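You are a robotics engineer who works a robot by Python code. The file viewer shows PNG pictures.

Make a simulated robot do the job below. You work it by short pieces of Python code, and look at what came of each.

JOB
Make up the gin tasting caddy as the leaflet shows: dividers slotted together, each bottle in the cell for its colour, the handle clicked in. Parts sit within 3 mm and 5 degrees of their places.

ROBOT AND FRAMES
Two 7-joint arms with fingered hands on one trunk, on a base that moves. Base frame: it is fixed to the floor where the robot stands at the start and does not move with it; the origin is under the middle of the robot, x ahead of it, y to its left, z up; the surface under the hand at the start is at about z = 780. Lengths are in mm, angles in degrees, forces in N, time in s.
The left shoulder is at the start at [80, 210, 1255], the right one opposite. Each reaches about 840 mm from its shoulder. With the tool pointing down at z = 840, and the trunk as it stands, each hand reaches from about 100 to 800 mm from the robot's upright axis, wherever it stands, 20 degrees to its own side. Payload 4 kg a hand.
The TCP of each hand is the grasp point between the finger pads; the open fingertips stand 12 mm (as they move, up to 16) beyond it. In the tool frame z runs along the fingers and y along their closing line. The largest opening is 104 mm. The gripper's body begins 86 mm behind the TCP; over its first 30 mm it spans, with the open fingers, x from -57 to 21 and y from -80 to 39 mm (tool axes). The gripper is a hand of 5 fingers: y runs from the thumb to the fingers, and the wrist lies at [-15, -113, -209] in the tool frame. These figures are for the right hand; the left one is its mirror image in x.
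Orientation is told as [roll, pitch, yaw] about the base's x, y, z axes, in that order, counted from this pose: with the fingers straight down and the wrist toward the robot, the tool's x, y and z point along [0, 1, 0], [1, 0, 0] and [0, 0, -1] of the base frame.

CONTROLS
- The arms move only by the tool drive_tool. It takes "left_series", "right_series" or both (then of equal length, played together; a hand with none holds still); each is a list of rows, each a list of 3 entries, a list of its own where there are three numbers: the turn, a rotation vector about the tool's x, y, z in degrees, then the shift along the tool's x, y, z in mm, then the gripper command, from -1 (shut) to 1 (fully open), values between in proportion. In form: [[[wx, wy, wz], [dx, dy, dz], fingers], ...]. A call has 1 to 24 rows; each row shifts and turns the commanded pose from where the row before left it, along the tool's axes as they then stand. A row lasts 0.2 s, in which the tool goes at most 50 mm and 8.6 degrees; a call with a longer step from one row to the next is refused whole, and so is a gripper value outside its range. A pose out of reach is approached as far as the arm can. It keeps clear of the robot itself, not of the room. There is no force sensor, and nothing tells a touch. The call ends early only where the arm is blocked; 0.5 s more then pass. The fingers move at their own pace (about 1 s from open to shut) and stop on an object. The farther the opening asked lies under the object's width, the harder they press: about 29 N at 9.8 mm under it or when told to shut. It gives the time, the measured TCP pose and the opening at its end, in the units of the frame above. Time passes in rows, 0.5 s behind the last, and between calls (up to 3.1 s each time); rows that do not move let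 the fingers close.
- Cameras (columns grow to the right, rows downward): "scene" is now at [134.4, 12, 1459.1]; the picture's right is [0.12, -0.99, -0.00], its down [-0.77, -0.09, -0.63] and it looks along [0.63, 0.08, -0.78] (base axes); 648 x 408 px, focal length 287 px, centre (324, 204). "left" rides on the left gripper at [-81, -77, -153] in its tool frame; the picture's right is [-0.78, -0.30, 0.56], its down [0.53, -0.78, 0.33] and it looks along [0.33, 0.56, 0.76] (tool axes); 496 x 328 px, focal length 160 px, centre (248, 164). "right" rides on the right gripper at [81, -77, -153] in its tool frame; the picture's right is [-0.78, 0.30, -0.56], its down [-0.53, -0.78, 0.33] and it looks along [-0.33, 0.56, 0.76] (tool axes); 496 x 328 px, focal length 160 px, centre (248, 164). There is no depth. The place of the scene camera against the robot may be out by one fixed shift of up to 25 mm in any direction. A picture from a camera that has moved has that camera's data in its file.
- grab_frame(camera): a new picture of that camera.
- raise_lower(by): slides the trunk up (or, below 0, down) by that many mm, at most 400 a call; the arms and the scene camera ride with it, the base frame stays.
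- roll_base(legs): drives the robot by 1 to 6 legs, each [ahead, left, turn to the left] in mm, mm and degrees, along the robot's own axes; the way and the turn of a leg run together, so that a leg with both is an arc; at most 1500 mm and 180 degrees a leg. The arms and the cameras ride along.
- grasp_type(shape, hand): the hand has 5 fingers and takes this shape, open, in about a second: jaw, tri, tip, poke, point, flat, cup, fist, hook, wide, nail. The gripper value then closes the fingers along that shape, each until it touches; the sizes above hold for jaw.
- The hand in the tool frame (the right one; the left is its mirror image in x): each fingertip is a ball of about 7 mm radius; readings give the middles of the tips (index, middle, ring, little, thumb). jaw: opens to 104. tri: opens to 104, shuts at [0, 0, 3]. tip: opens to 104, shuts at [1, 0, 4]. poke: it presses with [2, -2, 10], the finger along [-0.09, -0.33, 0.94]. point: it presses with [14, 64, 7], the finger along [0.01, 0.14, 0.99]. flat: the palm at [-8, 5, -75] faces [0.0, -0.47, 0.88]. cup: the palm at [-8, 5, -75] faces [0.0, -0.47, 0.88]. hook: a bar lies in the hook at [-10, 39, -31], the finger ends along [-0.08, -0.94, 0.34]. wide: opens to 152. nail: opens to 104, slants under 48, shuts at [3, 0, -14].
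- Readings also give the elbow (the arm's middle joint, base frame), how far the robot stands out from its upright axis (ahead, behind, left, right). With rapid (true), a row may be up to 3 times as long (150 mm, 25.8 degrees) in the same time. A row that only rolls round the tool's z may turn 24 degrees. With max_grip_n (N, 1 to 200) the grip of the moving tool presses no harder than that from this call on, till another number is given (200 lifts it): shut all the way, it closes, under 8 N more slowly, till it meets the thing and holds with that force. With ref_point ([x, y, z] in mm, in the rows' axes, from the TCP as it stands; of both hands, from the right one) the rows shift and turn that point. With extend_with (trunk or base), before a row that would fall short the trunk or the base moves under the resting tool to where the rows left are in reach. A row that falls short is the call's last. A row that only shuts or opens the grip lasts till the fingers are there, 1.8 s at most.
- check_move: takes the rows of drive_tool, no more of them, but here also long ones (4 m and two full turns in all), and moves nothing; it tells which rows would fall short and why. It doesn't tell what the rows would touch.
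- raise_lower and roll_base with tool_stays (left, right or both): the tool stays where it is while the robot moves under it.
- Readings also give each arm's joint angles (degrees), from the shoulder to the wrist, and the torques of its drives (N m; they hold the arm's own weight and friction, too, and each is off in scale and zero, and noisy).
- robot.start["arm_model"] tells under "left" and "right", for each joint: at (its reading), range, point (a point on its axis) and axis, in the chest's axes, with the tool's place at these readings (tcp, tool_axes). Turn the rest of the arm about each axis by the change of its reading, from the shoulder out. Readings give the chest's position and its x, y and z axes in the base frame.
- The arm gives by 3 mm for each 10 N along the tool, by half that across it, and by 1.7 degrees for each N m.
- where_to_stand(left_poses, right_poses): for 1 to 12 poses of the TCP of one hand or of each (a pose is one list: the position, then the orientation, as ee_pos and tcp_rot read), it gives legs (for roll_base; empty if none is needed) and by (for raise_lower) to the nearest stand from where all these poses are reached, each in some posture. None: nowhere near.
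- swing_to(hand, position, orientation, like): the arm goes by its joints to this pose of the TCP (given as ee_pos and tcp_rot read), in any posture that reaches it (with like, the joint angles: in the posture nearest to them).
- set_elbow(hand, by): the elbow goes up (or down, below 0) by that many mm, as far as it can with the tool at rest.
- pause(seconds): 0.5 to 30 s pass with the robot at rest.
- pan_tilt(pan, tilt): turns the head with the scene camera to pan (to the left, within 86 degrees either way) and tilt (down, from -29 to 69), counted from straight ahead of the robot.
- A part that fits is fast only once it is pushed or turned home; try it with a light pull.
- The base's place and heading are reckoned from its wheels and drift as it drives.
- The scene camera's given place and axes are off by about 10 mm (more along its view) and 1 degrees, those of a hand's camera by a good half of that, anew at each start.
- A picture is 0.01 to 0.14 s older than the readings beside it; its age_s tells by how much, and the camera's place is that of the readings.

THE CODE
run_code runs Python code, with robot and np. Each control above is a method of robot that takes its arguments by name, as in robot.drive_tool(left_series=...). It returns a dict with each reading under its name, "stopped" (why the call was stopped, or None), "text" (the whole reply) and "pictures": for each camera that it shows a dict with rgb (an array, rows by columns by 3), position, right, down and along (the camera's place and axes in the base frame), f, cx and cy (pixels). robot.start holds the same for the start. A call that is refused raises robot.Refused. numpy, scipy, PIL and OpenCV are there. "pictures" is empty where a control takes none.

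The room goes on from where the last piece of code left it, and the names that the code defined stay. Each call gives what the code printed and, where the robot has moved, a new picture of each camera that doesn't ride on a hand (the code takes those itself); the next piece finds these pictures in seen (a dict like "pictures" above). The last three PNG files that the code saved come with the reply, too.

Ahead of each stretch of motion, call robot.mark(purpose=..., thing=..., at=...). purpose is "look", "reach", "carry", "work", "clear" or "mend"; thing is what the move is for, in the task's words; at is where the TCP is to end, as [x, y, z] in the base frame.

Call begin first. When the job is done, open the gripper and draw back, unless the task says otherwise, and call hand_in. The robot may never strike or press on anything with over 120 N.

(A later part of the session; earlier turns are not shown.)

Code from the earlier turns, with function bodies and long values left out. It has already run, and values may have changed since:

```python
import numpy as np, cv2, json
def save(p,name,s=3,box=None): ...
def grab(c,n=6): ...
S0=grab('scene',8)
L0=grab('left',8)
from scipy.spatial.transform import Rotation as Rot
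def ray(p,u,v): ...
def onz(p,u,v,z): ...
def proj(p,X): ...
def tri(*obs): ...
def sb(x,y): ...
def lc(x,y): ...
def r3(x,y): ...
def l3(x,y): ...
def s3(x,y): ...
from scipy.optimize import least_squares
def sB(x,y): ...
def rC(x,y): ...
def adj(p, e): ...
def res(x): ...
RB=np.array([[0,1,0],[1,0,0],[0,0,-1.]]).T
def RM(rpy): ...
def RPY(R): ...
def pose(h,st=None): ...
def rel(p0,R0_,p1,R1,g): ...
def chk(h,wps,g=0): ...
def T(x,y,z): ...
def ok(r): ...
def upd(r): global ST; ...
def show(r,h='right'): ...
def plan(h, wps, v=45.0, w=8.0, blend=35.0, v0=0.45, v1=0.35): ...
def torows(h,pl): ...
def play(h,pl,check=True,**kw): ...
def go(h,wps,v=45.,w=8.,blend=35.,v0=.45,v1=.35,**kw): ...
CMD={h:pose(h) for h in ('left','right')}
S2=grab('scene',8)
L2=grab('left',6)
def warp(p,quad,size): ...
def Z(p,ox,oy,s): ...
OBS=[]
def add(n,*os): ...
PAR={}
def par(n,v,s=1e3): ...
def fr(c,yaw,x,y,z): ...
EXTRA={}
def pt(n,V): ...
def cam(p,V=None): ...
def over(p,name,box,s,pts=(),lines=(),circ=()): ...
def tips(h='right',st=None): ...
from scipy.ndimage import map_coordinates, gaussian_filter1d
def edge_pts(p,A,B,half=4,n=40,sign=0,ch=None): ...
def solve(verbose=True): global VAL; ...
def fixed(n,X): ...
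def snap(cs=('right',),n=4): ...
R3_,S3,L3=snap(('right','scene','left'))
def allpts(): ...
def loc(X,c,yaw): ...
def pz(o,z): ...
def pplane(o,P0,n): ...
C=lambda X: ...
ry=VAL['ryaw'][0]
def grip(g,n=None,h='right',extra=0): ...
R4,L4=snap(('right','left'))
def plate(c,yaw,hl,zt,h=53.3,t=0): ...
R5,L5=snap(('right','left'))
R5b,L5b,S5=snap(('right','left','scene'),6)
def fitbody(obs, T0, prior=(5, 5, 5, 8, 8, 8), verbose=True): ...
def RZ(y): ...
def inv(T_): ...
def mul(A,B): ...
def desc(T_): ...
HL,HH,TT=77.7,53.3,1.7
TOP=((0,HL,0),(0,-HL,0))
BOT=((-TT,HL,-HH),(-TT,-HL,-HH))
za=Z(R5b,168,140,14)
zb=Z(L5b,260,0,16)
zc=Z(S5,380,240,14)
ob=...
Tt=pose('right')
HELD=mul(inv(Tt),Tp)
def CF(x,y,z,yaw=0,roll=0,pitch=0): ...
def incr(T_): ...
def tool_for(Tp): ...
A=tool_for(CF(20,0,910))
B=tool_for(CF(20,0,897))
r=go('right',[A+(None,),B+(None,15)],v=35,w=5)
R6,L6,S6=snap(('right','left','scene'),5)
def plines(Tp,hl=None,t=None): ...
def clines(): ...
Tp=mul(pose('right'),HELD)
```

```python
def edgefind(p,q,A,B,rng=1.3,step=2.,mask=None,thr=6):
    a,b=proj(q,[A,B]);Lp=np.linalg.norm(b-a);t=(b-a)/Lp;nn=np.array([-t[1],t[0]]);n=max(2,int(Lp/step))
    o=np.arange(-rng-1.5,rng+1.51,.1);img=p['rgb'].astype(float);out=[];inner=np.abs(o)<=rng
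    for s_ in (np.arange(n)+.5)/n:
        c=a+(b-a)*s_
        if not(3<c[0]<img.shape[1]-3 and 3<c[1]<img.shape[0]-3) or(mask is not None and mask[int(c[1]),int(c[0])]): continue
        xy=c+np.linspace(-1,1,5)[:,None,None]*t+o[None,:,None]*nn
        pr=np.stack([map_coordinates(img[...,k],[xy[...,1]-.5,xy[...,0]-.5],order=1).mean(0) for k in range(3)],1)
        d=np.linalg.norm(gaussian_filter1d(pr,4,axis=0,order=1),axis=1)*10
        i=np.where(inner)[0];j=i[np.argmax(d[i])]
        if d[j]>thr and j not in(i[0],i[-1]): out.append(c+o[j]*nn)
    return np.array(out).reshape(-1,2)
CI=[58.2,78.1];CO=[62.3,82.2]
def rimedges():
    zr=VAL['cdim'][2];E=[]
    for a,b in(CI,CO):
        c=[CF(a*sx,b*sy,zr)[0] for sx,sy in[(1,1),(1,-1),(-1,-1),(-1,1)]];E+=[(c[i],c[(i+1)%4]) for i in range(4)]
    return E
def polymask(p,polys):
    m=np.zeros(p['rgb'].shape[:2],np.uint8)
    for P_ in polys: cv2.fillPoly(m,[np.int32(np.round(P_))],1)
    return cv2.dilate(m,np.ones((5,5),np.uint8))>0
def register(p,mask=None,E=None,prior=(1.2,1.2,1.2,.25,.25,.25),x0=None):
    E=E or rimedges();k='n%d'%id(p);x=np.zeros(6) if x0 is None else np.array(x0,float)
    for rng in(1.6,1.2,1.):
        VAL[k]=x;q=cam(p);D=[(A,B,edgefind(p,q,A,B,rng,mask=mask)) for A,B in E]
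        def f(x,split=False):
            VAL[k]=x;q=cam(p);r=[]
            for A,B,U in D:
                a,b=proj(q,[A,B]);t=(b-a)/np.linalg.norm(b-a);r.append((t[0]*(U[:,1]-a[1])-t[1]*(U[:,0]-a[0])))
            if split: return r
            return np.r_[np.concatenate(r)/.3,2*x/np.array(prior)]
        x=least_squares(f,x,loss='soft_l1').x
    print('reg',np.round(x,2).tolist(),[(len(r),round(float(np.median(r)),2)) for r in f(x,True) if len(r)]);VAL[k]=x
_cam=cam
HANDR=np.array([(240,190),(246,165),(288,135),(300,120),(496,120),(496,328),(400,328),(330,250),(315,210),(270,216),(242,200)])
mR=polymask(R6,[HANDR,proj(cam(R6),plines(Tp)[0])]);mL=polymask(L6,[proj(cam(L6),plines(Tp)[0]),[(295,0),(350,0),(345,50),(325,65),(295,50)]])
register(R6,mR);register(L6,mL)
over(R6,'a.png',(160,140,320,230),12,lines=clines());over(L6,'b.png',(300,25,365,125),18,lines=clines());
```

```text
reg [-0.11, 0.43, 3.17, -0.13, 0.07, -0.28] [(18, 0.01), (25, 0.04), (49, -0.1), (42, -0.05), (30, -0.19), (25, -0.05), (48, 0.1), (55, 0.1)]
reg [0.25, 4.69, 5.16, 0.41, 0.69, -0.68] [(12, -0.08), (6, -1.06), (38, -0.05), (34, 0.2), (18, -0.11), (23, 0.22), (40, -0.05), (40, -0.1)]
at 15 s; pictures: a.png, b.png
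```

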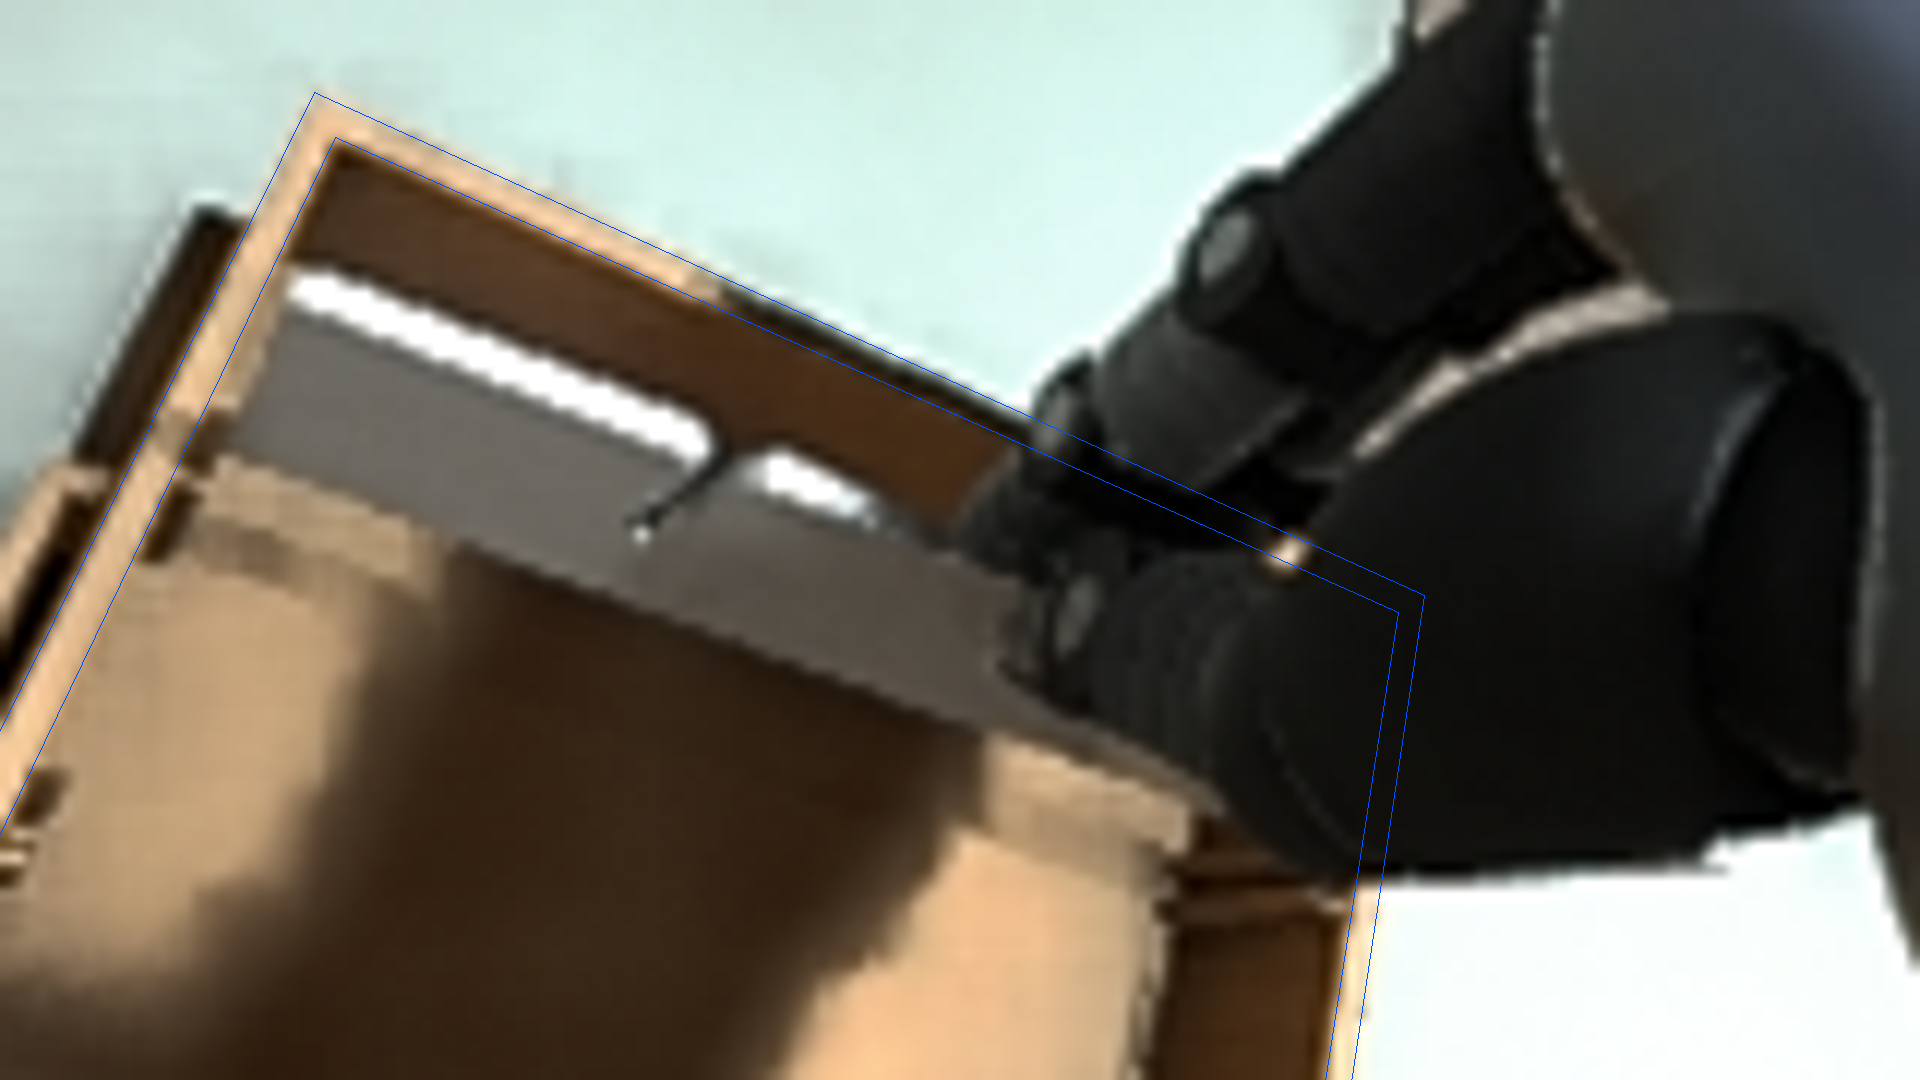

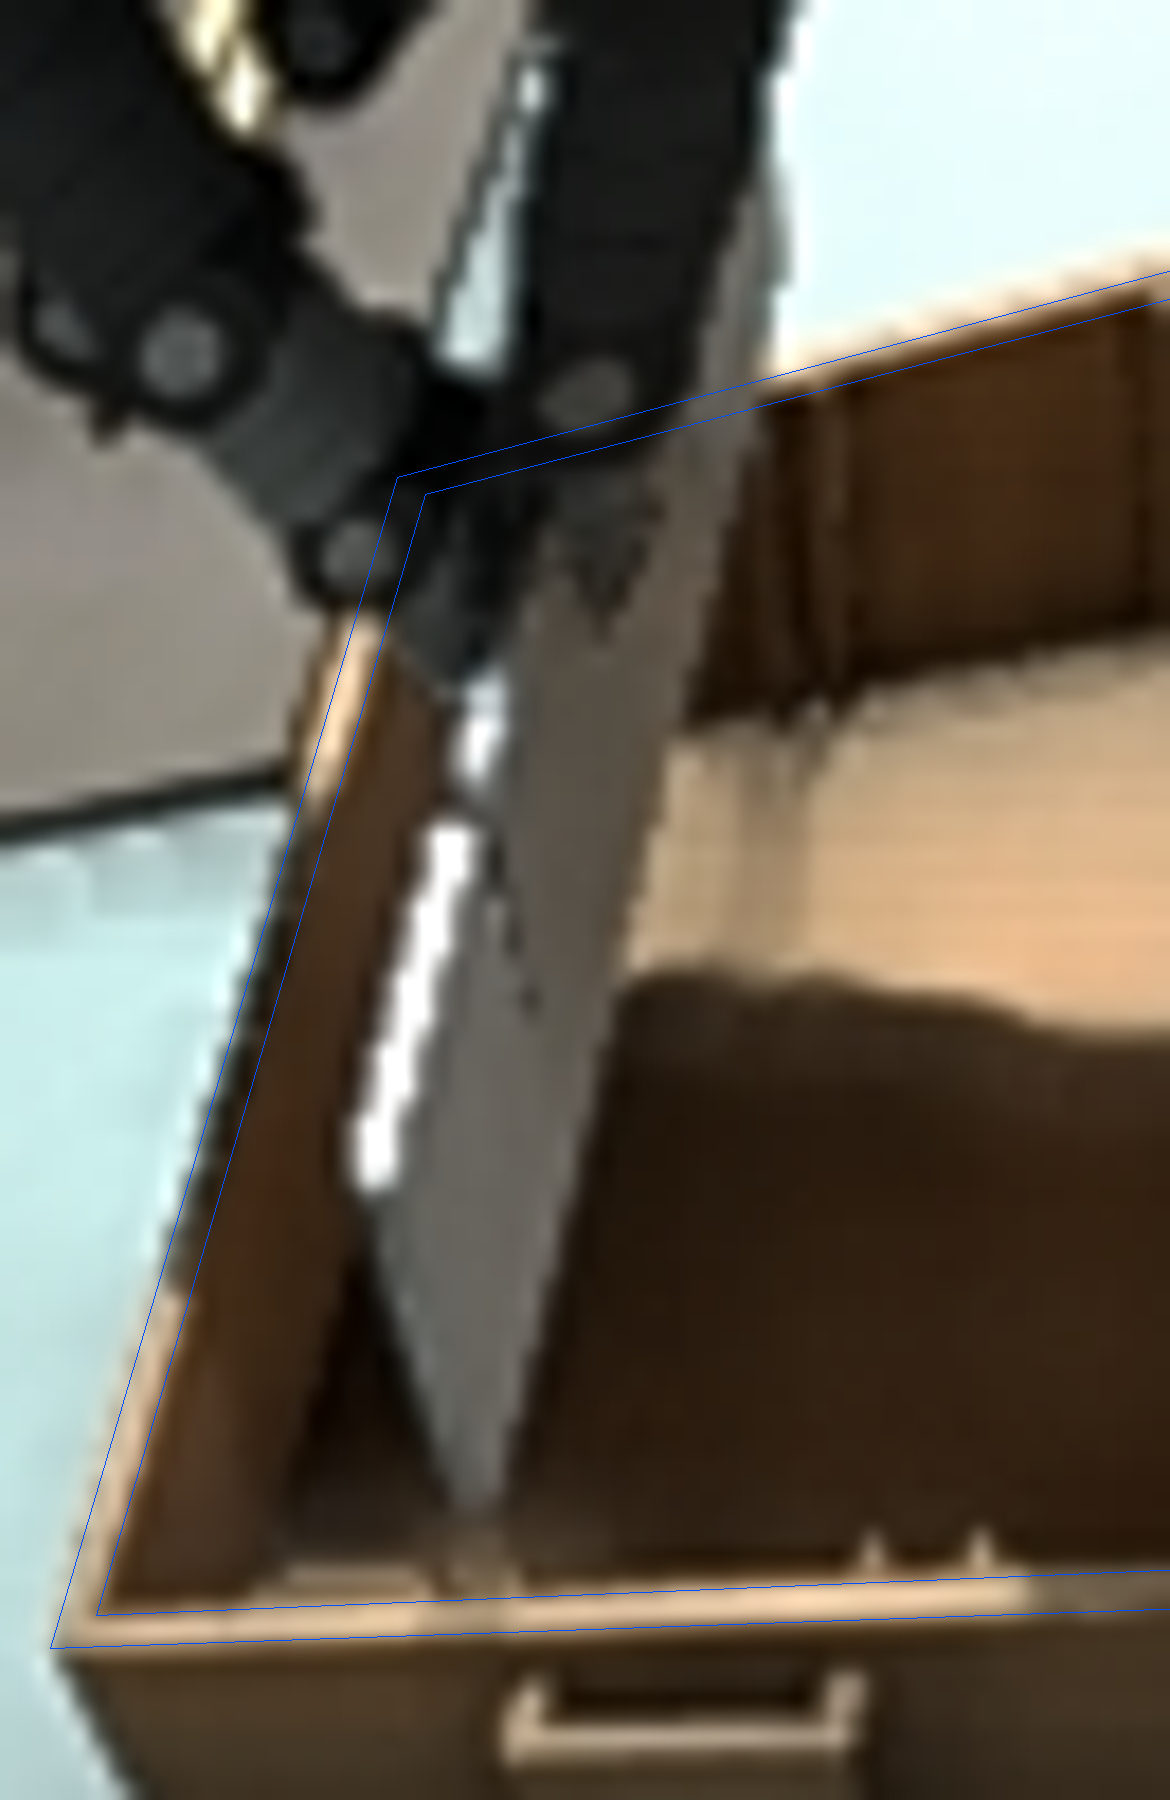

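```python
for p in (L2,L3,L4,L5,L6): print(p['position'],np.round(p['along'],4).tolist(),np.round(p['right'],4).tolist())
LM={k:np.mean([p[k] for p in (L2,L3,L4,L5,L6)],0) for k in('position','right','down','along')}
for p in (L2,L3,L4,L5,L6): p.update(LM)
def cr_edge(V,i):
    a,b=V['cin'] if i<4 else V['cin']+V['cwall'];s_=[(1,1),(1,-1),(-1,-1),(-1,1)]
    return [fr(V['crate'],V['crate'][2],a*s_[j%4][0],b*s_[j%4][1],V['cdim'][2]) for j in(i,i+1)]
par('cin',CI);par('cwall',[4.1],1)
for n in('cFL','cFR','cNL','cNR'): EXTRA[n]=(lambda n:lambda V:fr(V['crate'],V['crate'][2],(V['cin'][0]+V['cwall'][0]/2)*(1 if n[1]=='F' else -1),(V['cin'][1]+V['cwall'][0]/2)*(1 if n[2]=='L' else -1),V['cdim'][2]))(n)
LOBS=[]
def solve(verbose=True):
    global VAL
    views={id(o[1]):o[1] for o in OBS};views.update({id(o[0]):o[0] for o in LOBS})
    for k in views:
        if 'n%d'%k not in PAR: par('n%d'%k,np.zeros(6))
        PAR['n%d'%k][2]=np.array([.5,.5,.5,.13,.13,.13])
    ks=list(PAR);ix=np.cumsum([0]+[len(PAR[k][0]) for k in ks])
    un=lambda x:{k:x[ix[i]:ix[i+1]] for i,k in enumerate(ks)}
    byv={k:[i for i,o in enumerate(OBS) if id(o[1])==k] for k in views};uv=np.array([o[2:4] for o in OBS]);sg=np.array([o[4] if len(o)>4 else .35 for o in OBS])[:,None]
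    nms={o[0] for o in OBS}
    def f(x):
        V=un(x);Q={n:pt(n,V) for n in nms};r=np.zeros((len(OBS),2));Cs={k:cam(p,V) for k,p in views.items()};rl=[]
        for k in views:
            if byv[k]: r[byv[k]]=proj(Cs[k],[Q[OBS[i][0]] for i in byv[k]])
        for p,fn,U,s_ in LOBS:
            a,b=proj(Cs[id(p)],fn(V));t=(b-a)/np.linalg.norm(b-a);rl.append((t[0]*(U[:,1]-a[1])-t[1]*(U[:,0]-a[0]))/s_)
        return np.concatenate([((r-uv)/sg).ravel()]+rl+[(V[k]-PAR[k][1])/PAR[k][2] for k in ks])
    x=np.concatenate([PAR[k][0] for k in ks]);m=2*len(OBS);ml=sum(len(o[2]) for o in LOBS)
    for it in range(5):
        r=f(x);J=np.stack([(f(x+1e-3*e)-r)/1e-3 for e in np.eye(len(x))],1)
        w=np.ones(len(r));e=np.linalg.norm(r[:m].reshape(-1,2),axis=1);w[:m]=np.repeat(1/np.maximum(1,e/2),2);w[m:m+ml]=1/np.maximum(1,np.abs(r[m:m+ml])/.5)
        H=J.T@(J*w[:,None]);dx=-np.linalg.solve(H,J.T@(w*r));x=x+dx
        if np.abs(dx).max()<.05: break
    r=f(x);VAL.update(un(x));sd=un(np.sqrt(np.diag(np.linalg.inv(H))))
    for k in ks: PAR[k][0]=VAL[k]
    e=np.linalg.norm(r[:m].reshape(-1,2),axis=1)
    print('it',it,'rms',np.sqrt(np.mean(e**2)/2).round(2),'worst',[(OBS[i][0],OBS[i][1]['cam'],float(e[i].round(1))) for i in np.argsort(-e)[:6]])
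    for k in ks:
        if k[0]!='n' and (verbose is True or k in verbose): print(k,np.round(VAL[k],2).tolist(),'+-',np.round(sd[k],2).tolist())
def addrim(p,mask=None,rng=1.1):
    LOBS[:]=[o for o in LOBS if o[0] is not p];q=cam(p)
    for i in range(8):
        A,B=cr_edge(VAL,i)
        if i==2 or i==6 or True:
            if min((A-q['position'])@q['along'],(B-q['position'])@q['along'])<30: continue
        U=edgefind(p,q,A,B,rng,mask=mask)
        if len(U)>3: LOBS.append((p,(lambda i:lambda V:cr_edge(V,i))(i),U,.8))
VAL['cin']=np.array(CI);VAL['cwall']=np.array([4.1])
z6=Z(R6,130,130,9)
add('cFL',z6(519,181));add('cNL',z6(103,1036));add('cNR',z6(1221,1270))
KEY=['E0','E1','E2','crate','cdim','cin','cwall','ryaw','ddim','zcap','zmat','zh','w2','g1']
solve(False)
for p,m in((R6,mR),(L2,None),(S2,None),(S0,None),(L0,None)): addrim(p,m)
solve(KEY)
CI=list(VAL['cin']);CO=list(VAL['cin']+VAL['cwall'])
def clines():
    return [np.array([CF(a*sx,b*sy,VAL['cdim'][2])[0] for sx,sy in[(1,1),(1,-1),(-1,-1),(-1,1),(1,1)]]) for a,b in(CI,CO)]
register(L6,mL,x0=VAL['n%d'%id(L2)]);print(VAL['n%d'%id(L2)].round(2).tolist(),VAL['n%d'%id(R6)].round(2).tolist())
over(L6,'b.png',(295,10,410,135),14,lines=clines());
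```

```text
[ 338.9  473.2 1113.3] [0.647, -0.0329, -0.7618] [-0.6798, -0.4772, -0.5568]
[ 338.8  473.4 1113.1] [0.6472, -0.0329, -0.7616] [-0.6795, -0.4777, -0.5568]
[ 339.   473.6 1113. ] [0.647, -0.0332, -0.7618] [-0.6797, -0.4779, -0.5565]
[ 338.8  473.4 1113.1] [0.6471, -0.0331, -0.7617] [-0.6796, -0.4778, -0.5567]
[ 339.5  473.3 1114. ] [0.6461, -0.0347, -0.7625] [-0.6803, -0.4791, -0.5547]
it 2 rms 0.79 worst [('R1', 1, 3.4), ('w1bL', 2, 2.7), ('Y2', 1, 2.7), ('g3R', 2, 2.6), ('g1R', 2, 2.6), ('R2', 2, 2.6)]
Traceback (most recent call last):
  File "code24", line 52, in <module>
    solve(False)
    ~~~~~^^^^^^^
  File "code24", line 39, in solve
    if k[0]!='n' and (verbose is True or k in verbose): print(k,np.round(VAL[k],2).tolist(),'+-',np.round(sd[k],2).tolist())
                                         ^^^^^^^^^^^^
TypeError: argument of type 'bool' is not iterable
at 15 s; pictures: none, as the robot has not moved
```

```python
def shift(p,q,box):
    a=cv2.cvtColor(p['rgb'],cv2.COLOR_RGB2GRAY)[box[1]:box[3],box[0]:box[2]].astype(np.float32);b=cv2.cvtColor(q['rgb'],cv2.COLOR_RGB2GRAY)[box[1]:box[3],box[0]:box[2]].astype(np.float32)
    M=np.eye(2,3,dtype=np.float32);cc,M=cv2.findTransformECC(a,b,M,cv2.MOTION_TRANSLATION);return np.round(M[:,2],2).tolist(),round(cc,3)
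print(shift(L2,L6,(120,50,200,125)),shift(L2,L6,(300,114,360,130)),shift(L2,L5,(120,50,200,125)))
for p,m in((R6,mR),(L2,None),(S2,None),(S0,None),(L0,None)): addrim(p,m)
solve(KEY)
CI=list(VAL['cin']);CO=list(VAL['cin']+VAL['cwall'])
def clines():
    return [np.array([CF(a*sx,b*sy,VAL['cdim'][2])[0] for sx,sy in[(1,1),(1,-1),(-1,-1),(-1,1),(1,1)]]) for a,b in(CI,CO)]
register(L6,mL,x0=VAL['n%d'%id(L2)]);print(VAL['n%d'%id(L2)].round(2).tolist(),VAL['n%d'%id(R6)].round(2).tolist())
over(L6,'b.png',(295,10,410,135),14,lines=clines());
```

```text
([0.11999999731779099, -0.029999999329447746], 0.998) ([-0.15000000596046448, -0.07999999821186066], 0.99) ([0.10000000149011612, 0.09000000357627869], 0.997)
it 2 rms 0.84 worst [('R1', 1, 3.4), ('w1bL', 2, 2.8), ('Y2', 1, 2.7), ('g3R', 2, 2.6), ('g1R', 2, 2.6), ('R2', 2, 2.6)]
E0 [1.31, 3.67, 2.94, -1.49, 0.46, 0.76] +- [1.51, 1.34, 0.85, 0.13, 0.13, 0.1]
E1 [3.85, -2.35, -0.51, -0.03, 0.19, -0.18] +- [0.75, 0.69, 0.9, 0.13, 0.13, 0.11]
E2 [-2.78, 5.23, -0.85, -0.07, 0.1, -0.64] +- [0.54, 0.5, 0.89, 0.1, 0.11, 0.09]
crate [459.85, 227.44, 12.97] +- [0.52, 0.44, 0.09]
cdim [82.0, 62.0, 835.88] +- [1000.0, 1000.0, 0.95]
ryaw [11.27] +- [0.12]
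ddim [77.76, 57.69, 841.84] +- [0.18, 0.16, 0.98]
zcap [885.96] +- [0.97]
zmat [788.61] +- [1.16]
zh [921.08] +- [1.05]
w2 [728.78, 66.12] +- [0.82, 0.44]
g1 [679.69, 56.6] +- [0.76, 0.45]
cin [58.73, 78.62] +- [0.12, 0.14]
cwall [3.82] +- [0.09]
reg [0.06, 0.34, 0.14, -0.04, 0.08, -0.04] [(12, 0.01), (24, 0.04), (39, 0.08), (35, 0.27), (18, 0.01), (2, -0.07), (38, -0.11), (40, -0.17)]
[-0.11, 0.11, -0.21, -0.01, -0.02, 0.01] [0.24, 0.13, 0.39, -0.01, 0.1, -0.05]
at 15 s; pictures: b.png
```

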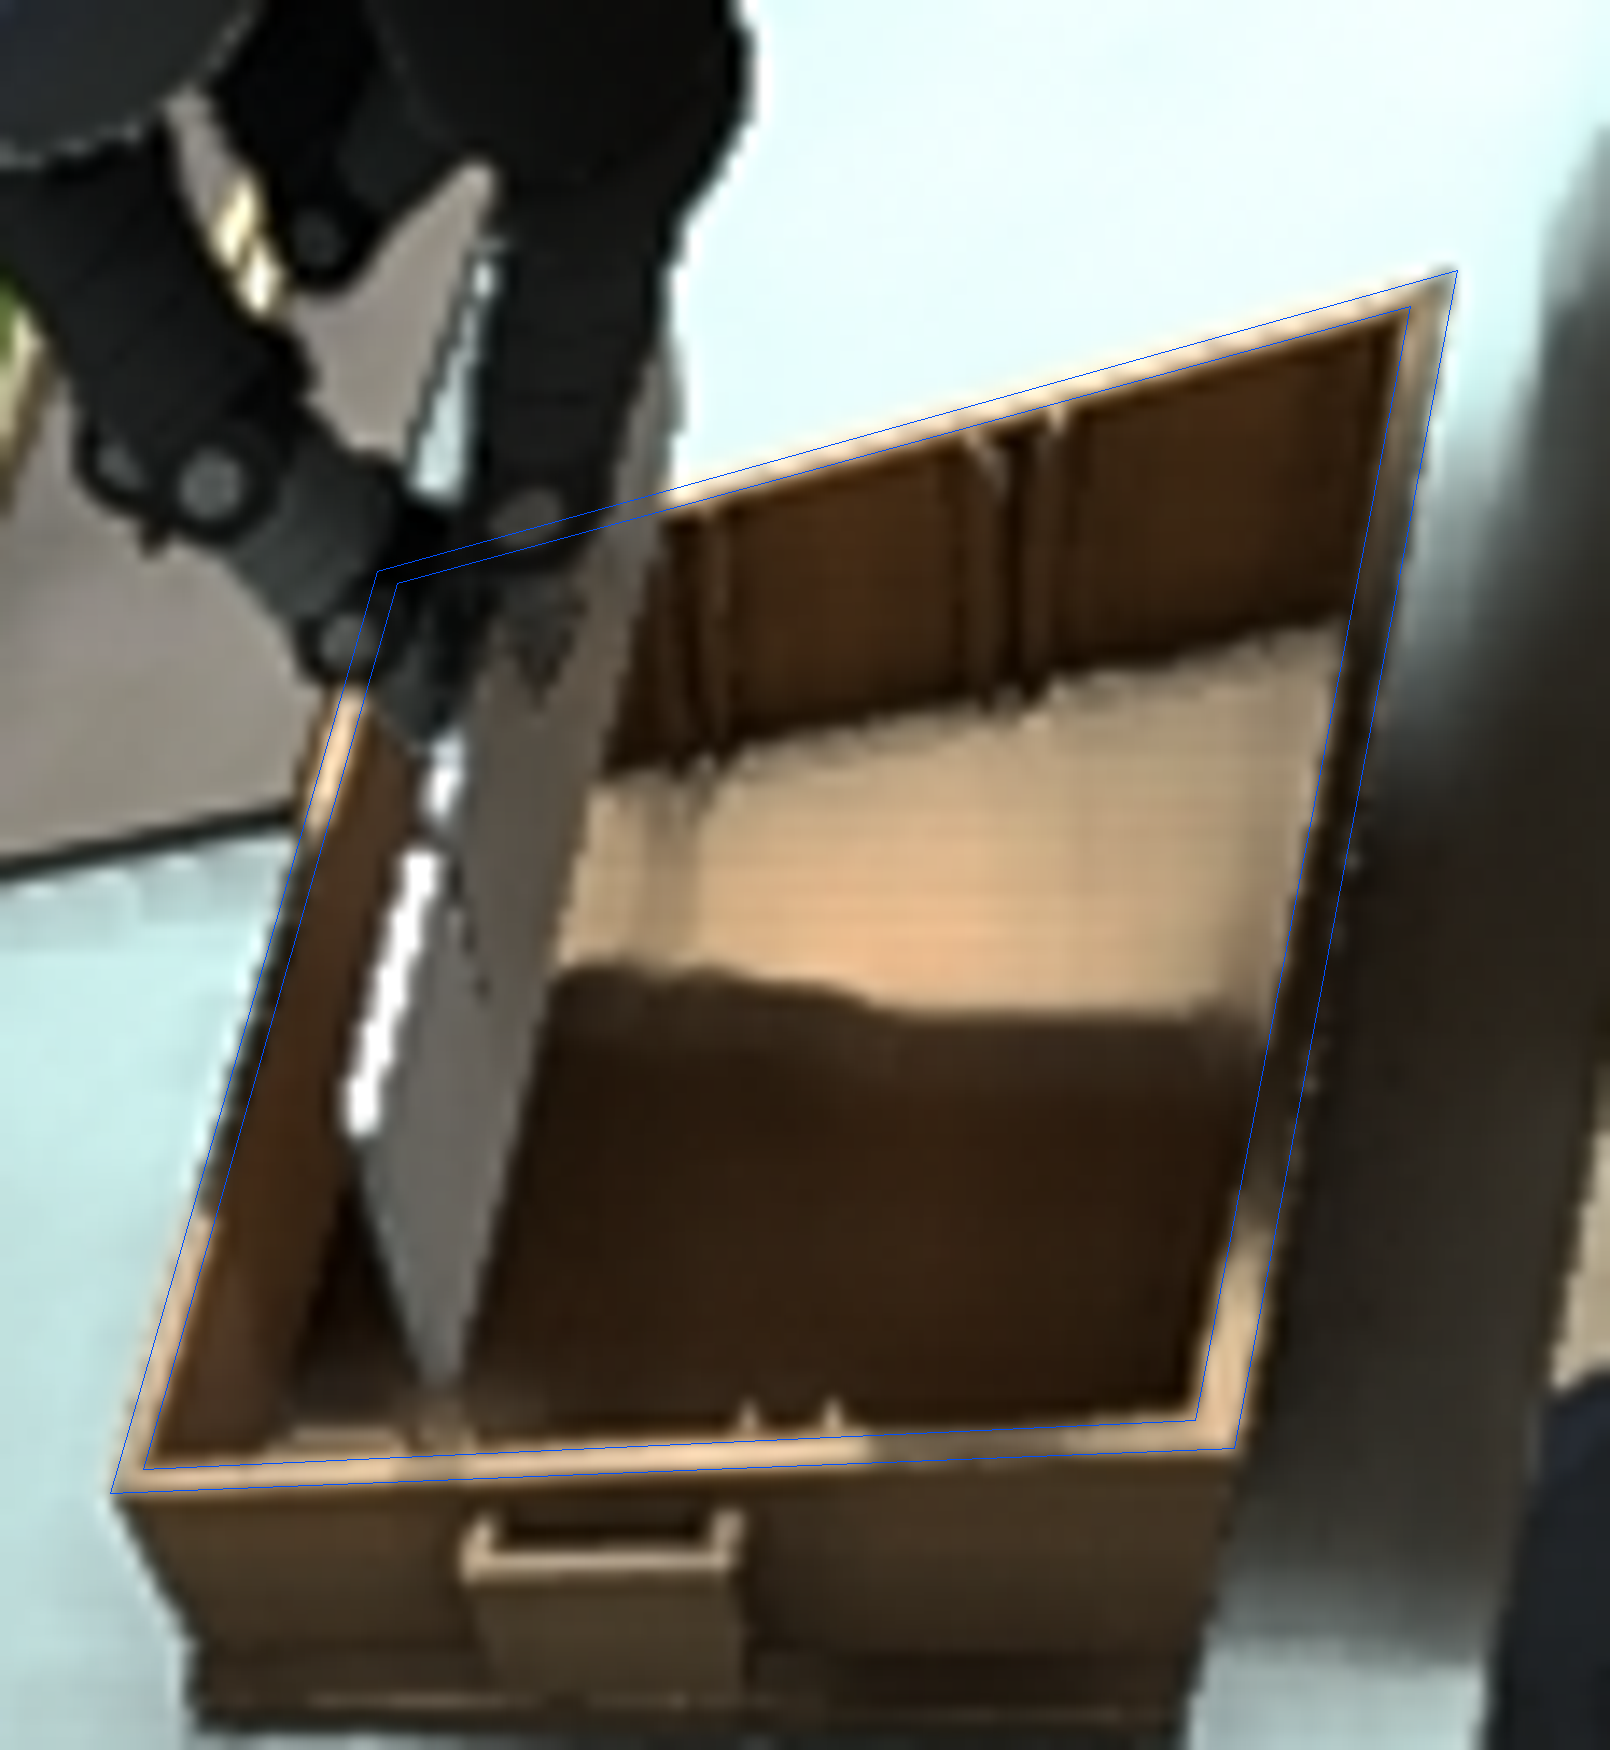

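```python
za=Z(R6,160,140,12);zb=Z(L6,300,25,18)
RE=((-TT,-HL,0),(-TT,-HL,-HH));LE=((-TT,HL,0),(-TT,HL,-HH))
ob=[(za(293,281),(0,HL,0)),(za(222,452),(-TT,HL,-HH)),(za(640,532),(0,40,-27),.8),(za(690,438),TOP),(za(830,498),TOP),(za(430,530),BOT),(za(720,640),BOT),(za(990,737),BOT),(za(1180,803),BOT),(za(1730,872),(-TT,-HL,0),.6),(za(1500,877),RE),
(zb(373,1190),(0,HL,0)),(zb(477,1513),(0,HL,-HH),.6),(zb(632,960),BOT),(zb(700,660),BOT),(zb(770,390),BOT),(zb(790,255),(-TT,-HL,-HH),.7),(zb(452,830),TOP),(zb(485,700),TOP)]
Tp=fitbody(ob,mul(pose('right'),HELD))
def report(Tp,hl=None):
    hl=hl or HL;Tc=incr(Tp);print('in crate',desc(Tc),'bottom corners',Tc[0]+Tc[1]@[0,hl,-HH],Tc[0]+Tc[1]@[0,-hl,-HH])
report(Tp)
HELD=mul(inv(pose('right')),Tp);print('in tool',desc(mul((np.zeros(3),RB),HELD)))
over(R6,'a.png',(160,140,320,230),12,lines=plines(Tp)+plines(Tp,t=-TT));
```

```text
res [-0.   0.2 -0.1  1.  -0.3 -1.6 -0.2  0.7 -0.4  0.6  0.6  0.1  0.3 -0.7  1.6 -0.7 -0.8 -0.4  1.6  0.5 -0.1  0.6  0.5  0.7 -0.8 -0.8] 
sd [0.3, 0.3, 0.62, 0.32, 0.33, 0.17]
in crate ([18.86, -0.76, 898.98], [-1.87, -0.69, 0.42]) bottom corners [ 19.   75.2 843.2] [ 20.  -80.2 848.3]
in tool ([-5.1, 0.61, 6.61], [-6.32, -4.18, 8.42])
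at 15 s; pictures: a.png
```

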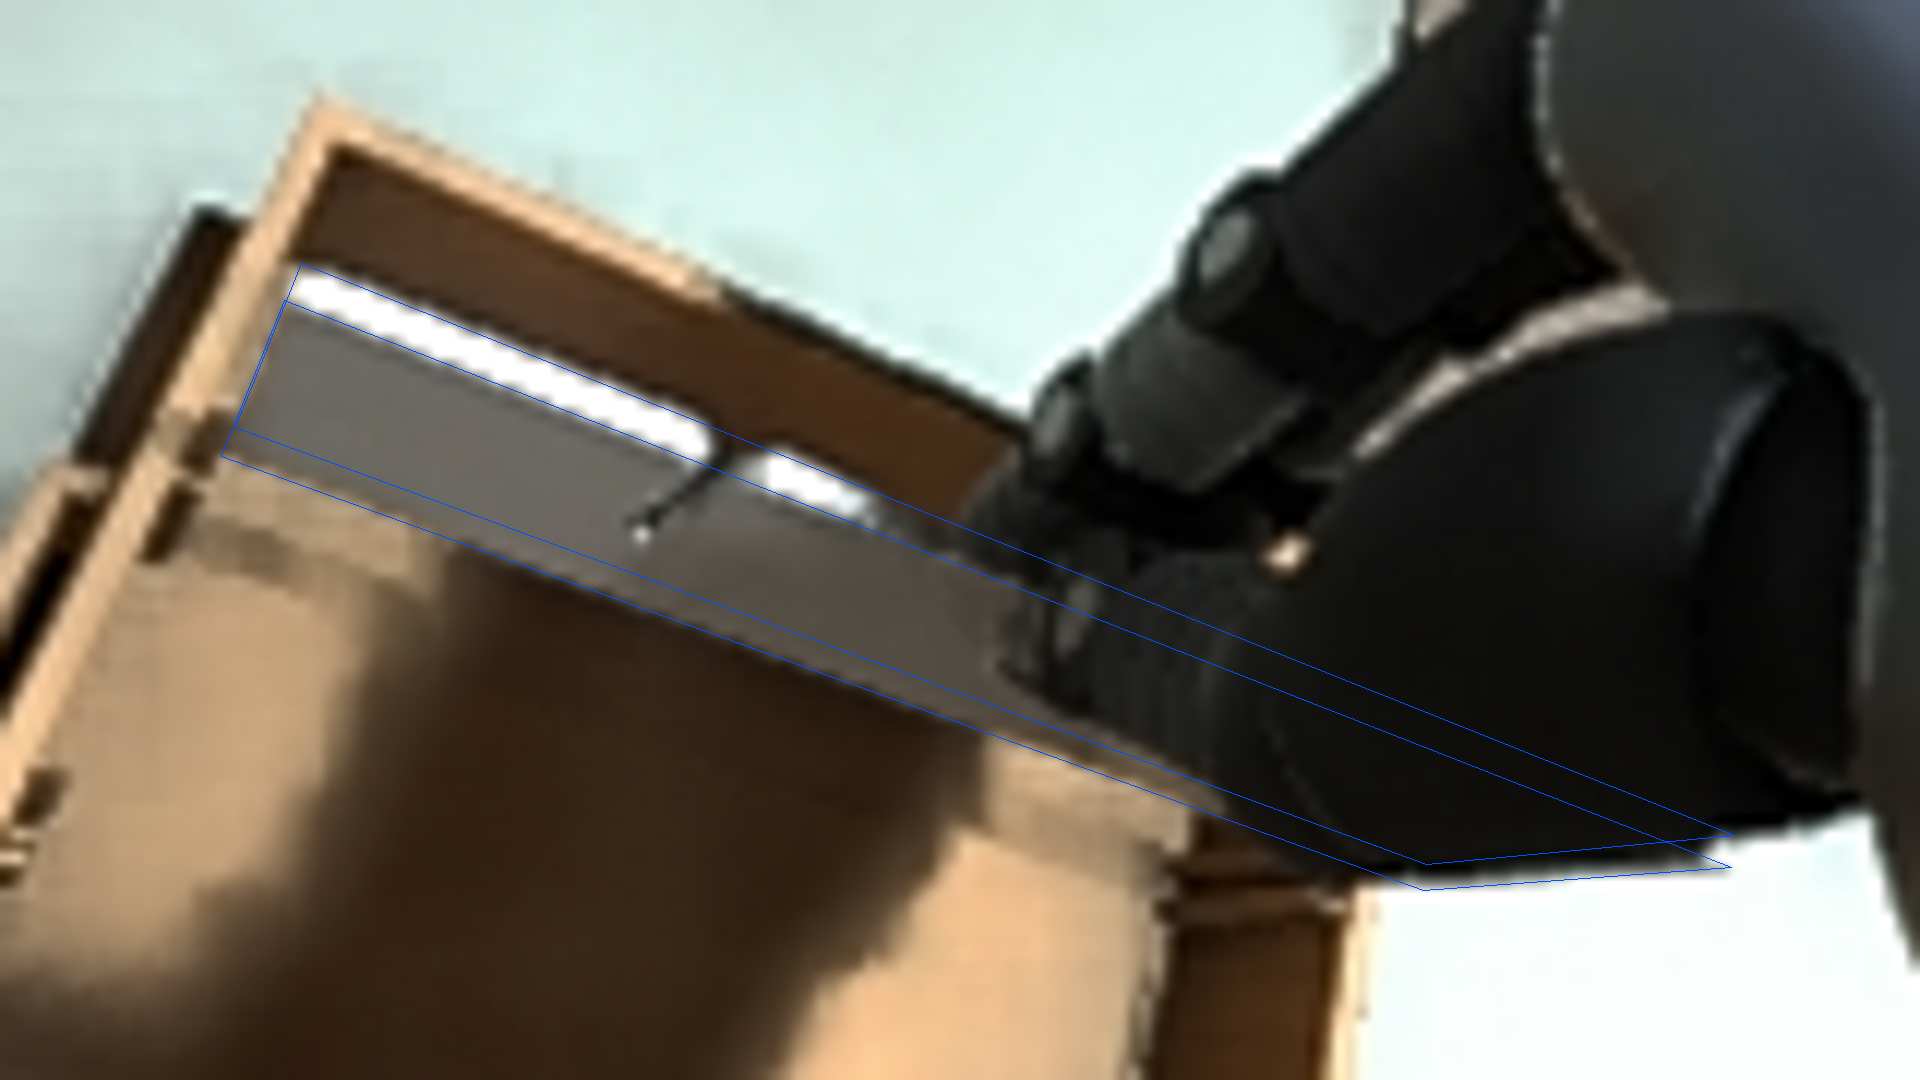

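```python
def bot(x,y,z,yaw=0,roll=0,pitch=0,h=None):
    h=h or HH;p,R=CF(x,y,z,yaw,roll,pitch);return p+R@[0,0,h],R
def anchor(Tp):
    global HC
    HC=mul(inv(CMD['right']),Tp)   # the part against the commanded pose
def tc(Tp): return mul(Tp,inv(HC))
anchor(Tp)
r=go('right',[tc(bot(20,0,840,roll=-.6))+(None,4),tc(bot(20,0,828))+(None,4)],blend=2);print(r['right_fingertips'])
def snapL(n=4):
    p=snap(('left',),n);p.update(LM);VAL['n%d'%id(p)]=VAL['n%d'%id(L2)];return p
KEEP=[]
def look(Tp,boxR=(150,130,330,280),boxL=(295,10,410,135),hl=None,sR=10,sL=12):
    pr=snap(('right',),4);pl=snapL();KEEP.extend([pr,pl]);VAL['n%d'%id(pr)]=np.zeros(6)
    over(pr,'a.png',boxR,sR,lines=plines(Tp,hl)+clines());over(pl,'b.png',boxL,sL,lines=plines(Tp,hl)+clines());return pr,pl
Tp=mul(pose('right'),HELD);report(Tp)
R7,L7=look(Tp)
```

```text
t 16.2 stopped None | pos [482.8, 231.6, 872.3] rot [5.7, 5.3, 5.0] open 0.0 | cmd [483.5 231.9 871.8] [5.4 5.  5. ] | q [-29.7, 11.6, -32.4, 102.6, -25.3, -102.0, 77.7] chest z 1254.0
[[9.4, 0.8, 2.9], [-10.3, 2.8, 1.1], [-25.1, -4.5, -65.8], [-37.4, -5.5, -71.6], [-2.0, -1.5, 1.6]]
in crate ([18.87, -0.53, 879.38], [0.07, 0.25, -0.04]) bottom corners [ 18.7  77.2 826.2] [ 18.6 -78.2 826. ]
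at 16 s; pictures: scene, a.png, b.png
```

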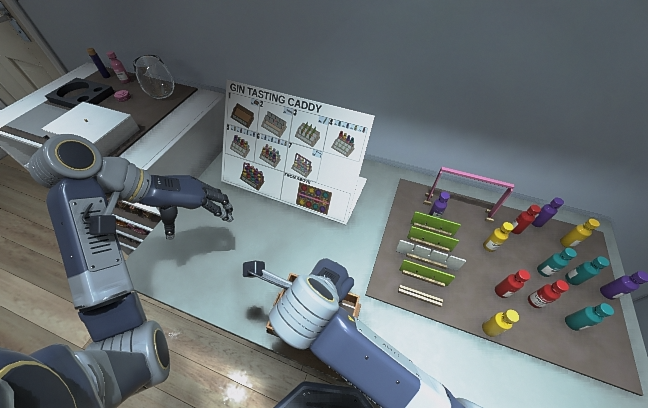

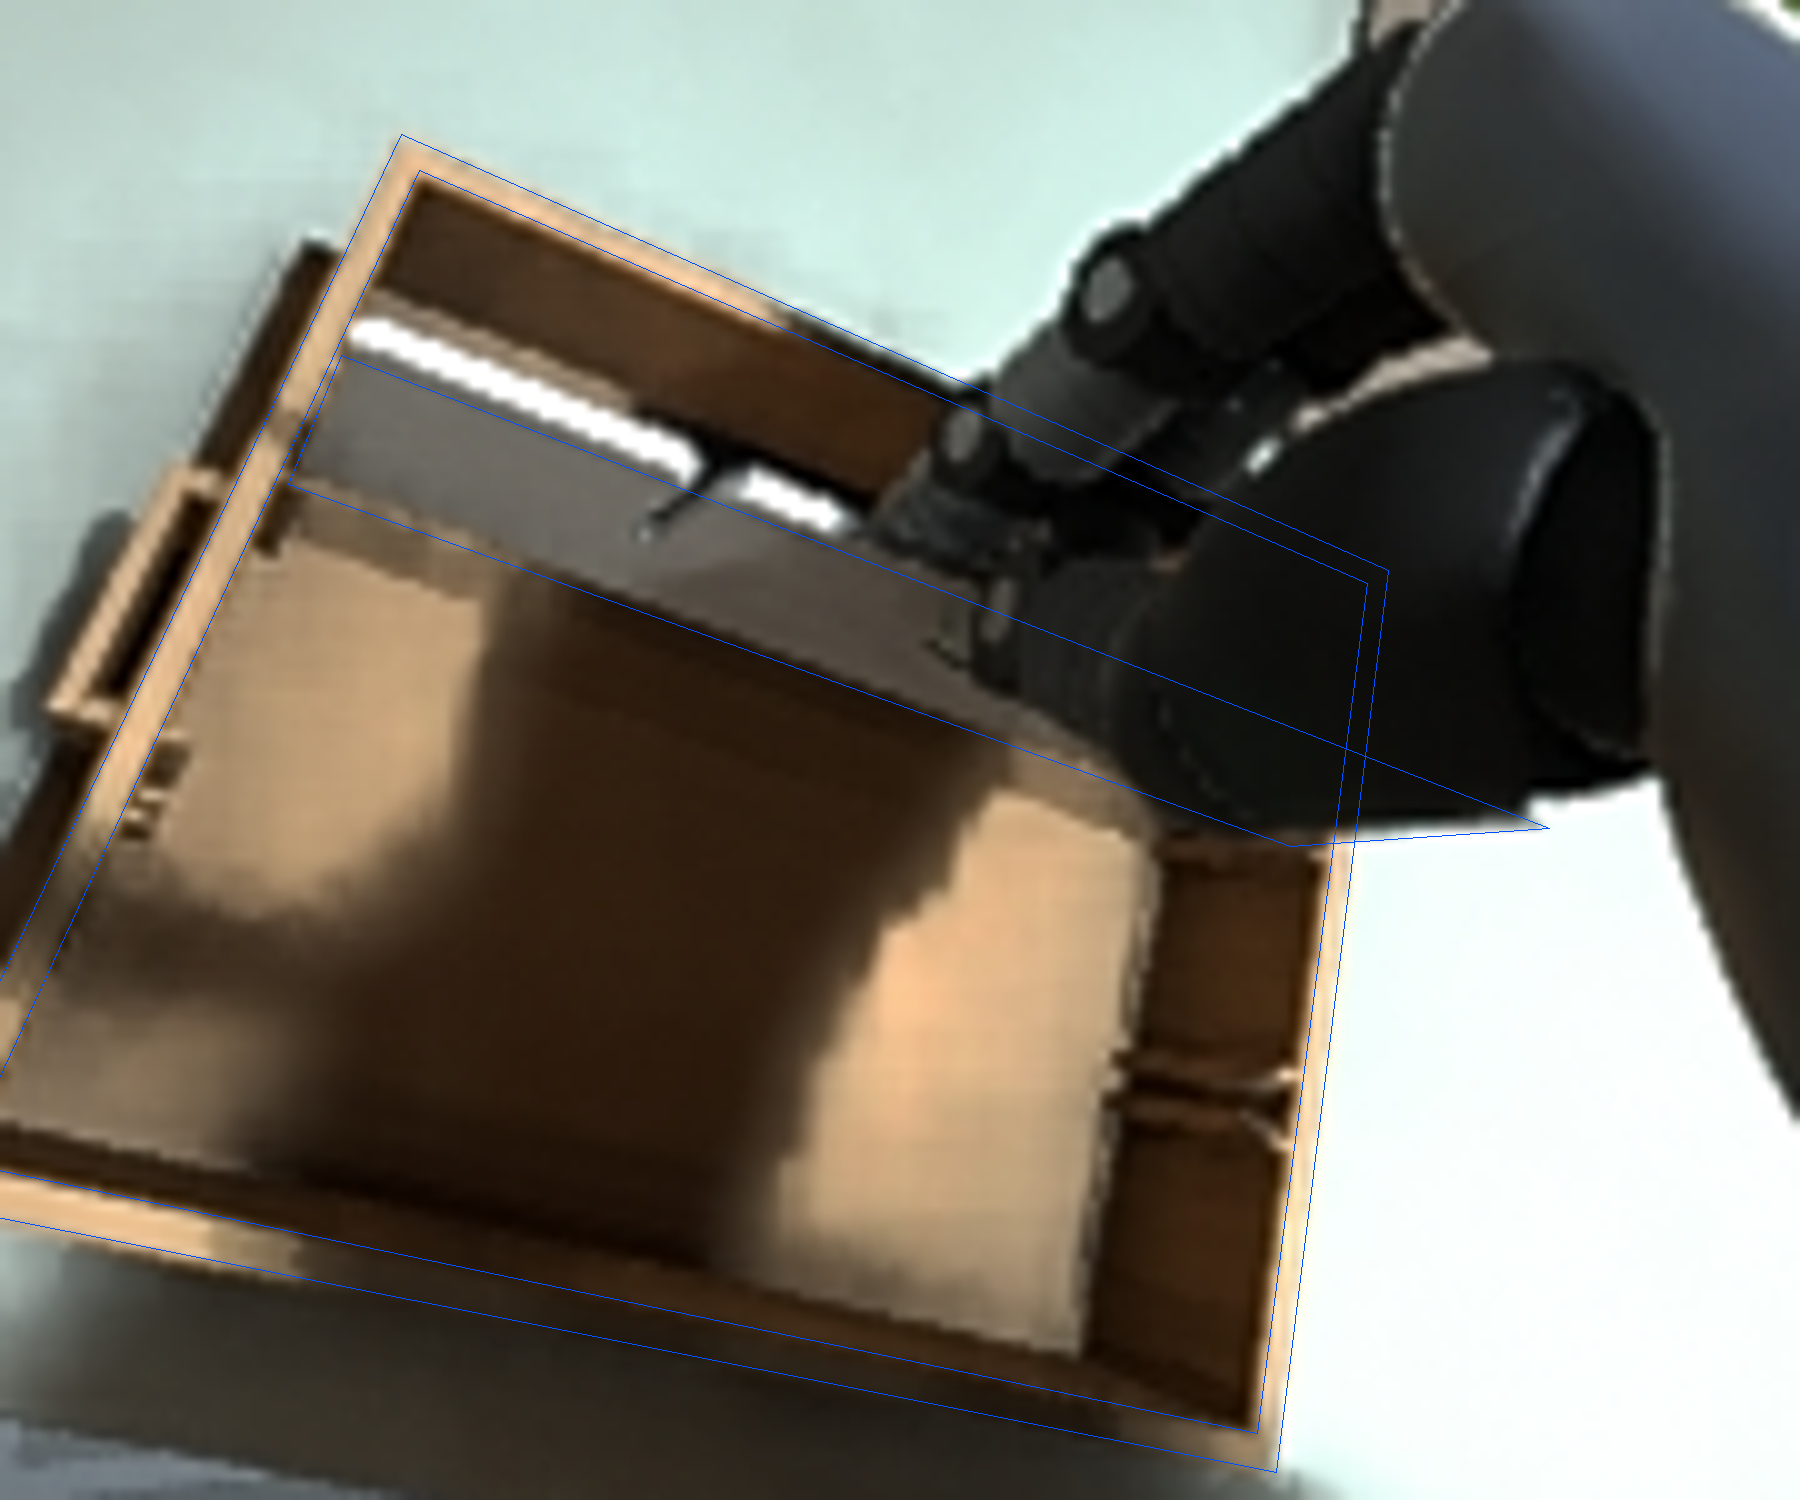

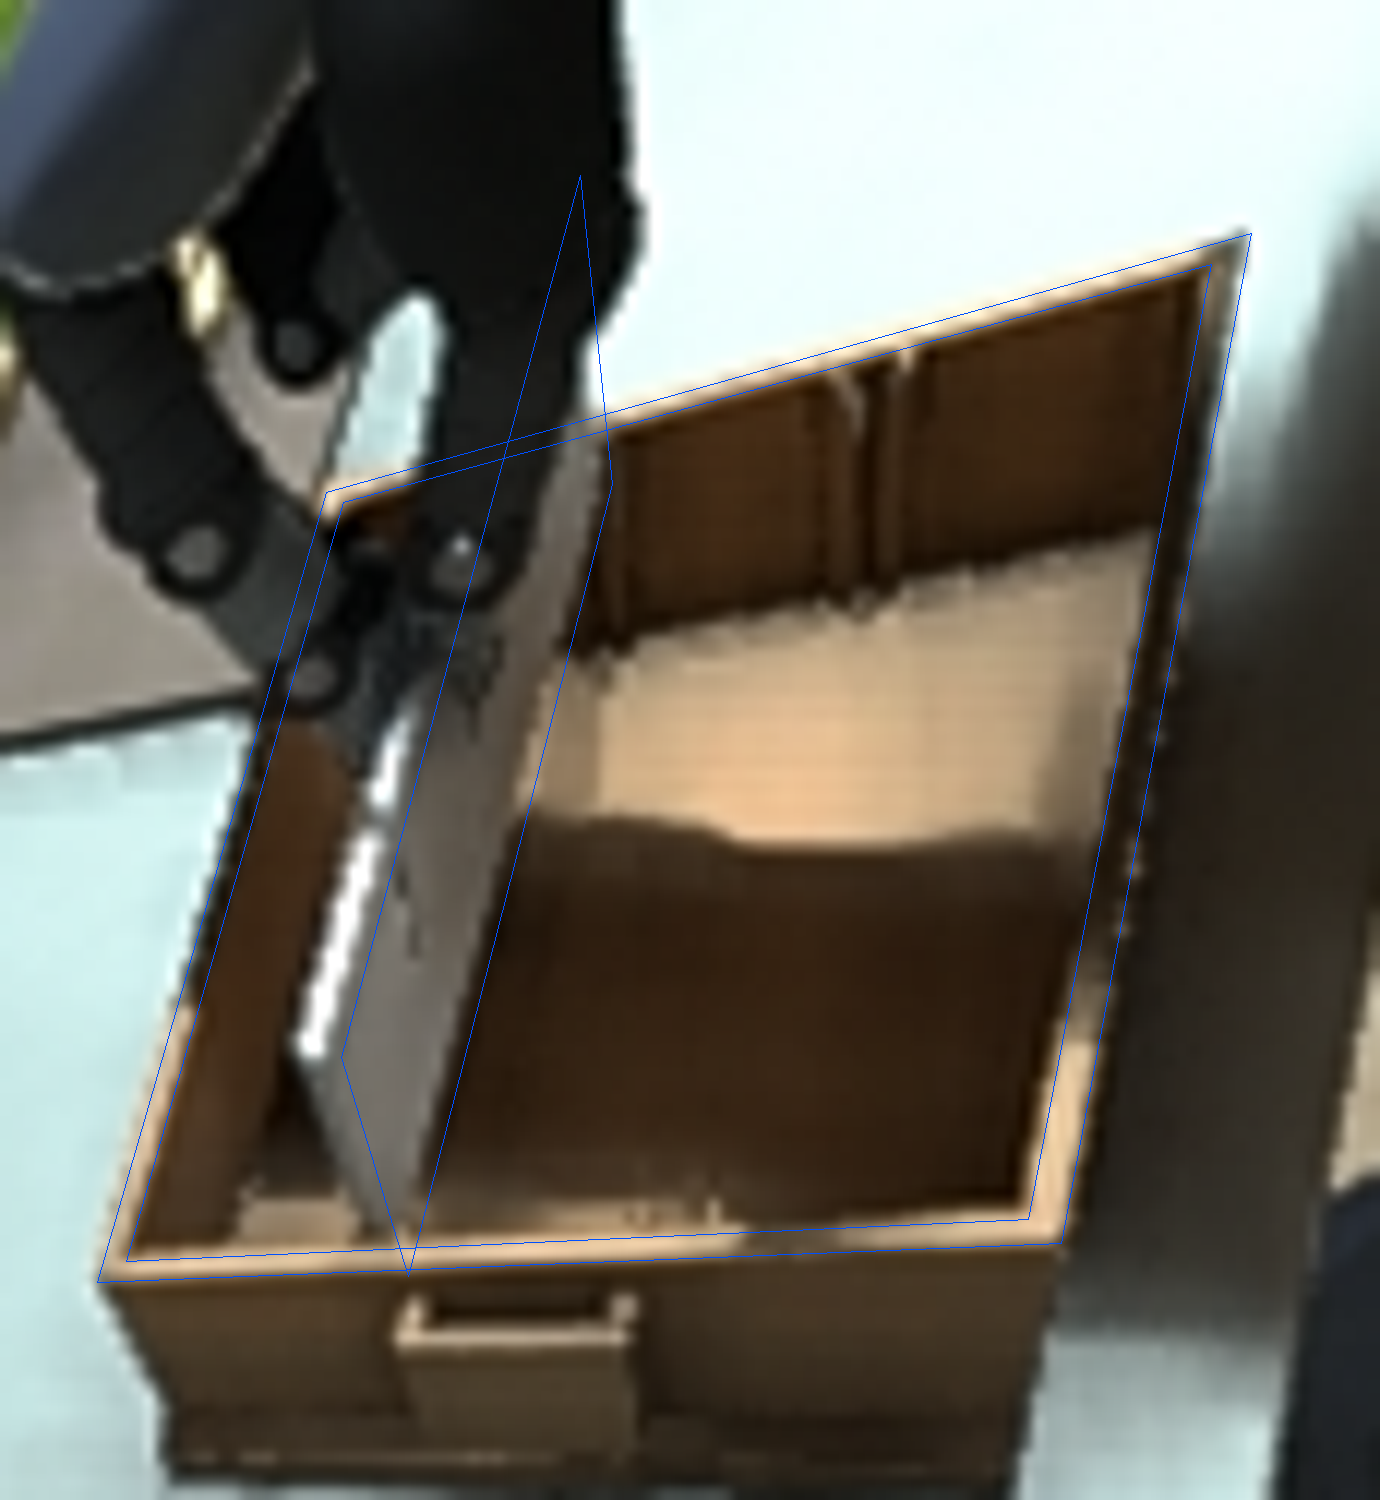

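```python
za=Z(R7,150,130,10);zb=Z(L7,295,10,12)
ob=[(za(353,323),(0,HL,0)),(za(292,478),(-TT,HL,-HH),.6),(za(643,535),(0,40,-27),.8),(za(680,462),TOP),(za(820,515),TOP),(za(500,555),BOT),(za(760,650),BOT),(za(1000,735),BOT),(za(1450,820),RE),
(zb(310,1058),(0,HL,0)),(zb(555,660),BOT),(zb(515,810),BOT),(zb(410,1200),BOT),(zb(602,465),(-TT,-HL,-HH),.9),(zb(365,840),TOP),(zb(398,725),TOP)]
Tp=fitbody(ob,Tp);report(Tp)
```

```text
res [-0.1  0.3  0.2  0.  -0.3 -1.3  2.1  1.6  0.7  1.1  0.9  1.   1.3  0.2 -0.5 -0.9 -2.2  0.2  0.9 -1.9 -1.5] 
sd [0.34, 0.32, 0.89, 0.46, 0.37, 0.21]
in crate ([20.45, -0.23, 880.75], [-0.42, 0.96, 0.1]) bottom corners [ 19.4  77.1 826.9] [ 19.7 -78.3 828. ]
at 16 s; pictures: none, as the robot has not moved
```

```python
anchor(Tp);HELD=mul(inv(pose('right')),Tp)
robot.mark(purpose='work',thing='long divider',at=list(map(float,tc(bot(20,0,792.5))[0])))
r=go('right',[tc(bot(20,0,815,pitch=.3))+(None,),tc(bot(20,0,792.5))+(None,)],v=9,blend=2);print(r['right_fingertips'])
Tp=mul(pose('right'),HELD);report(Tp)
R8,L8=look(Tp)
```

```text
t 17.9 stopped None | pos [482.8, 231.8, 838.2] rot [6.0, 4.5, 5.1] open 0.0 | cmd [483.1 232.1 836.9] [6.  4.2 4.9] | q [-29.2, 7.9, -32.6, 98.6, -27.5, -94.7, 80.3] chest z 1254.0
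[[9.0, 1.5, 3.5], [-10.3, 2.8, 1.1], [-25.1, -4.5, -65.8], [-37.4, -5.5, -71.6], [-2.0, -1.5, 1.6]]
in crate ([20.37, -0.06, 846.61], [-0.24, 0.13, 0.17]) bottom corners [ 20.   77.4 793. ] [ 20.5 -78.  793.6]
at 18 s; pictures: scene, a.png, b.png
```

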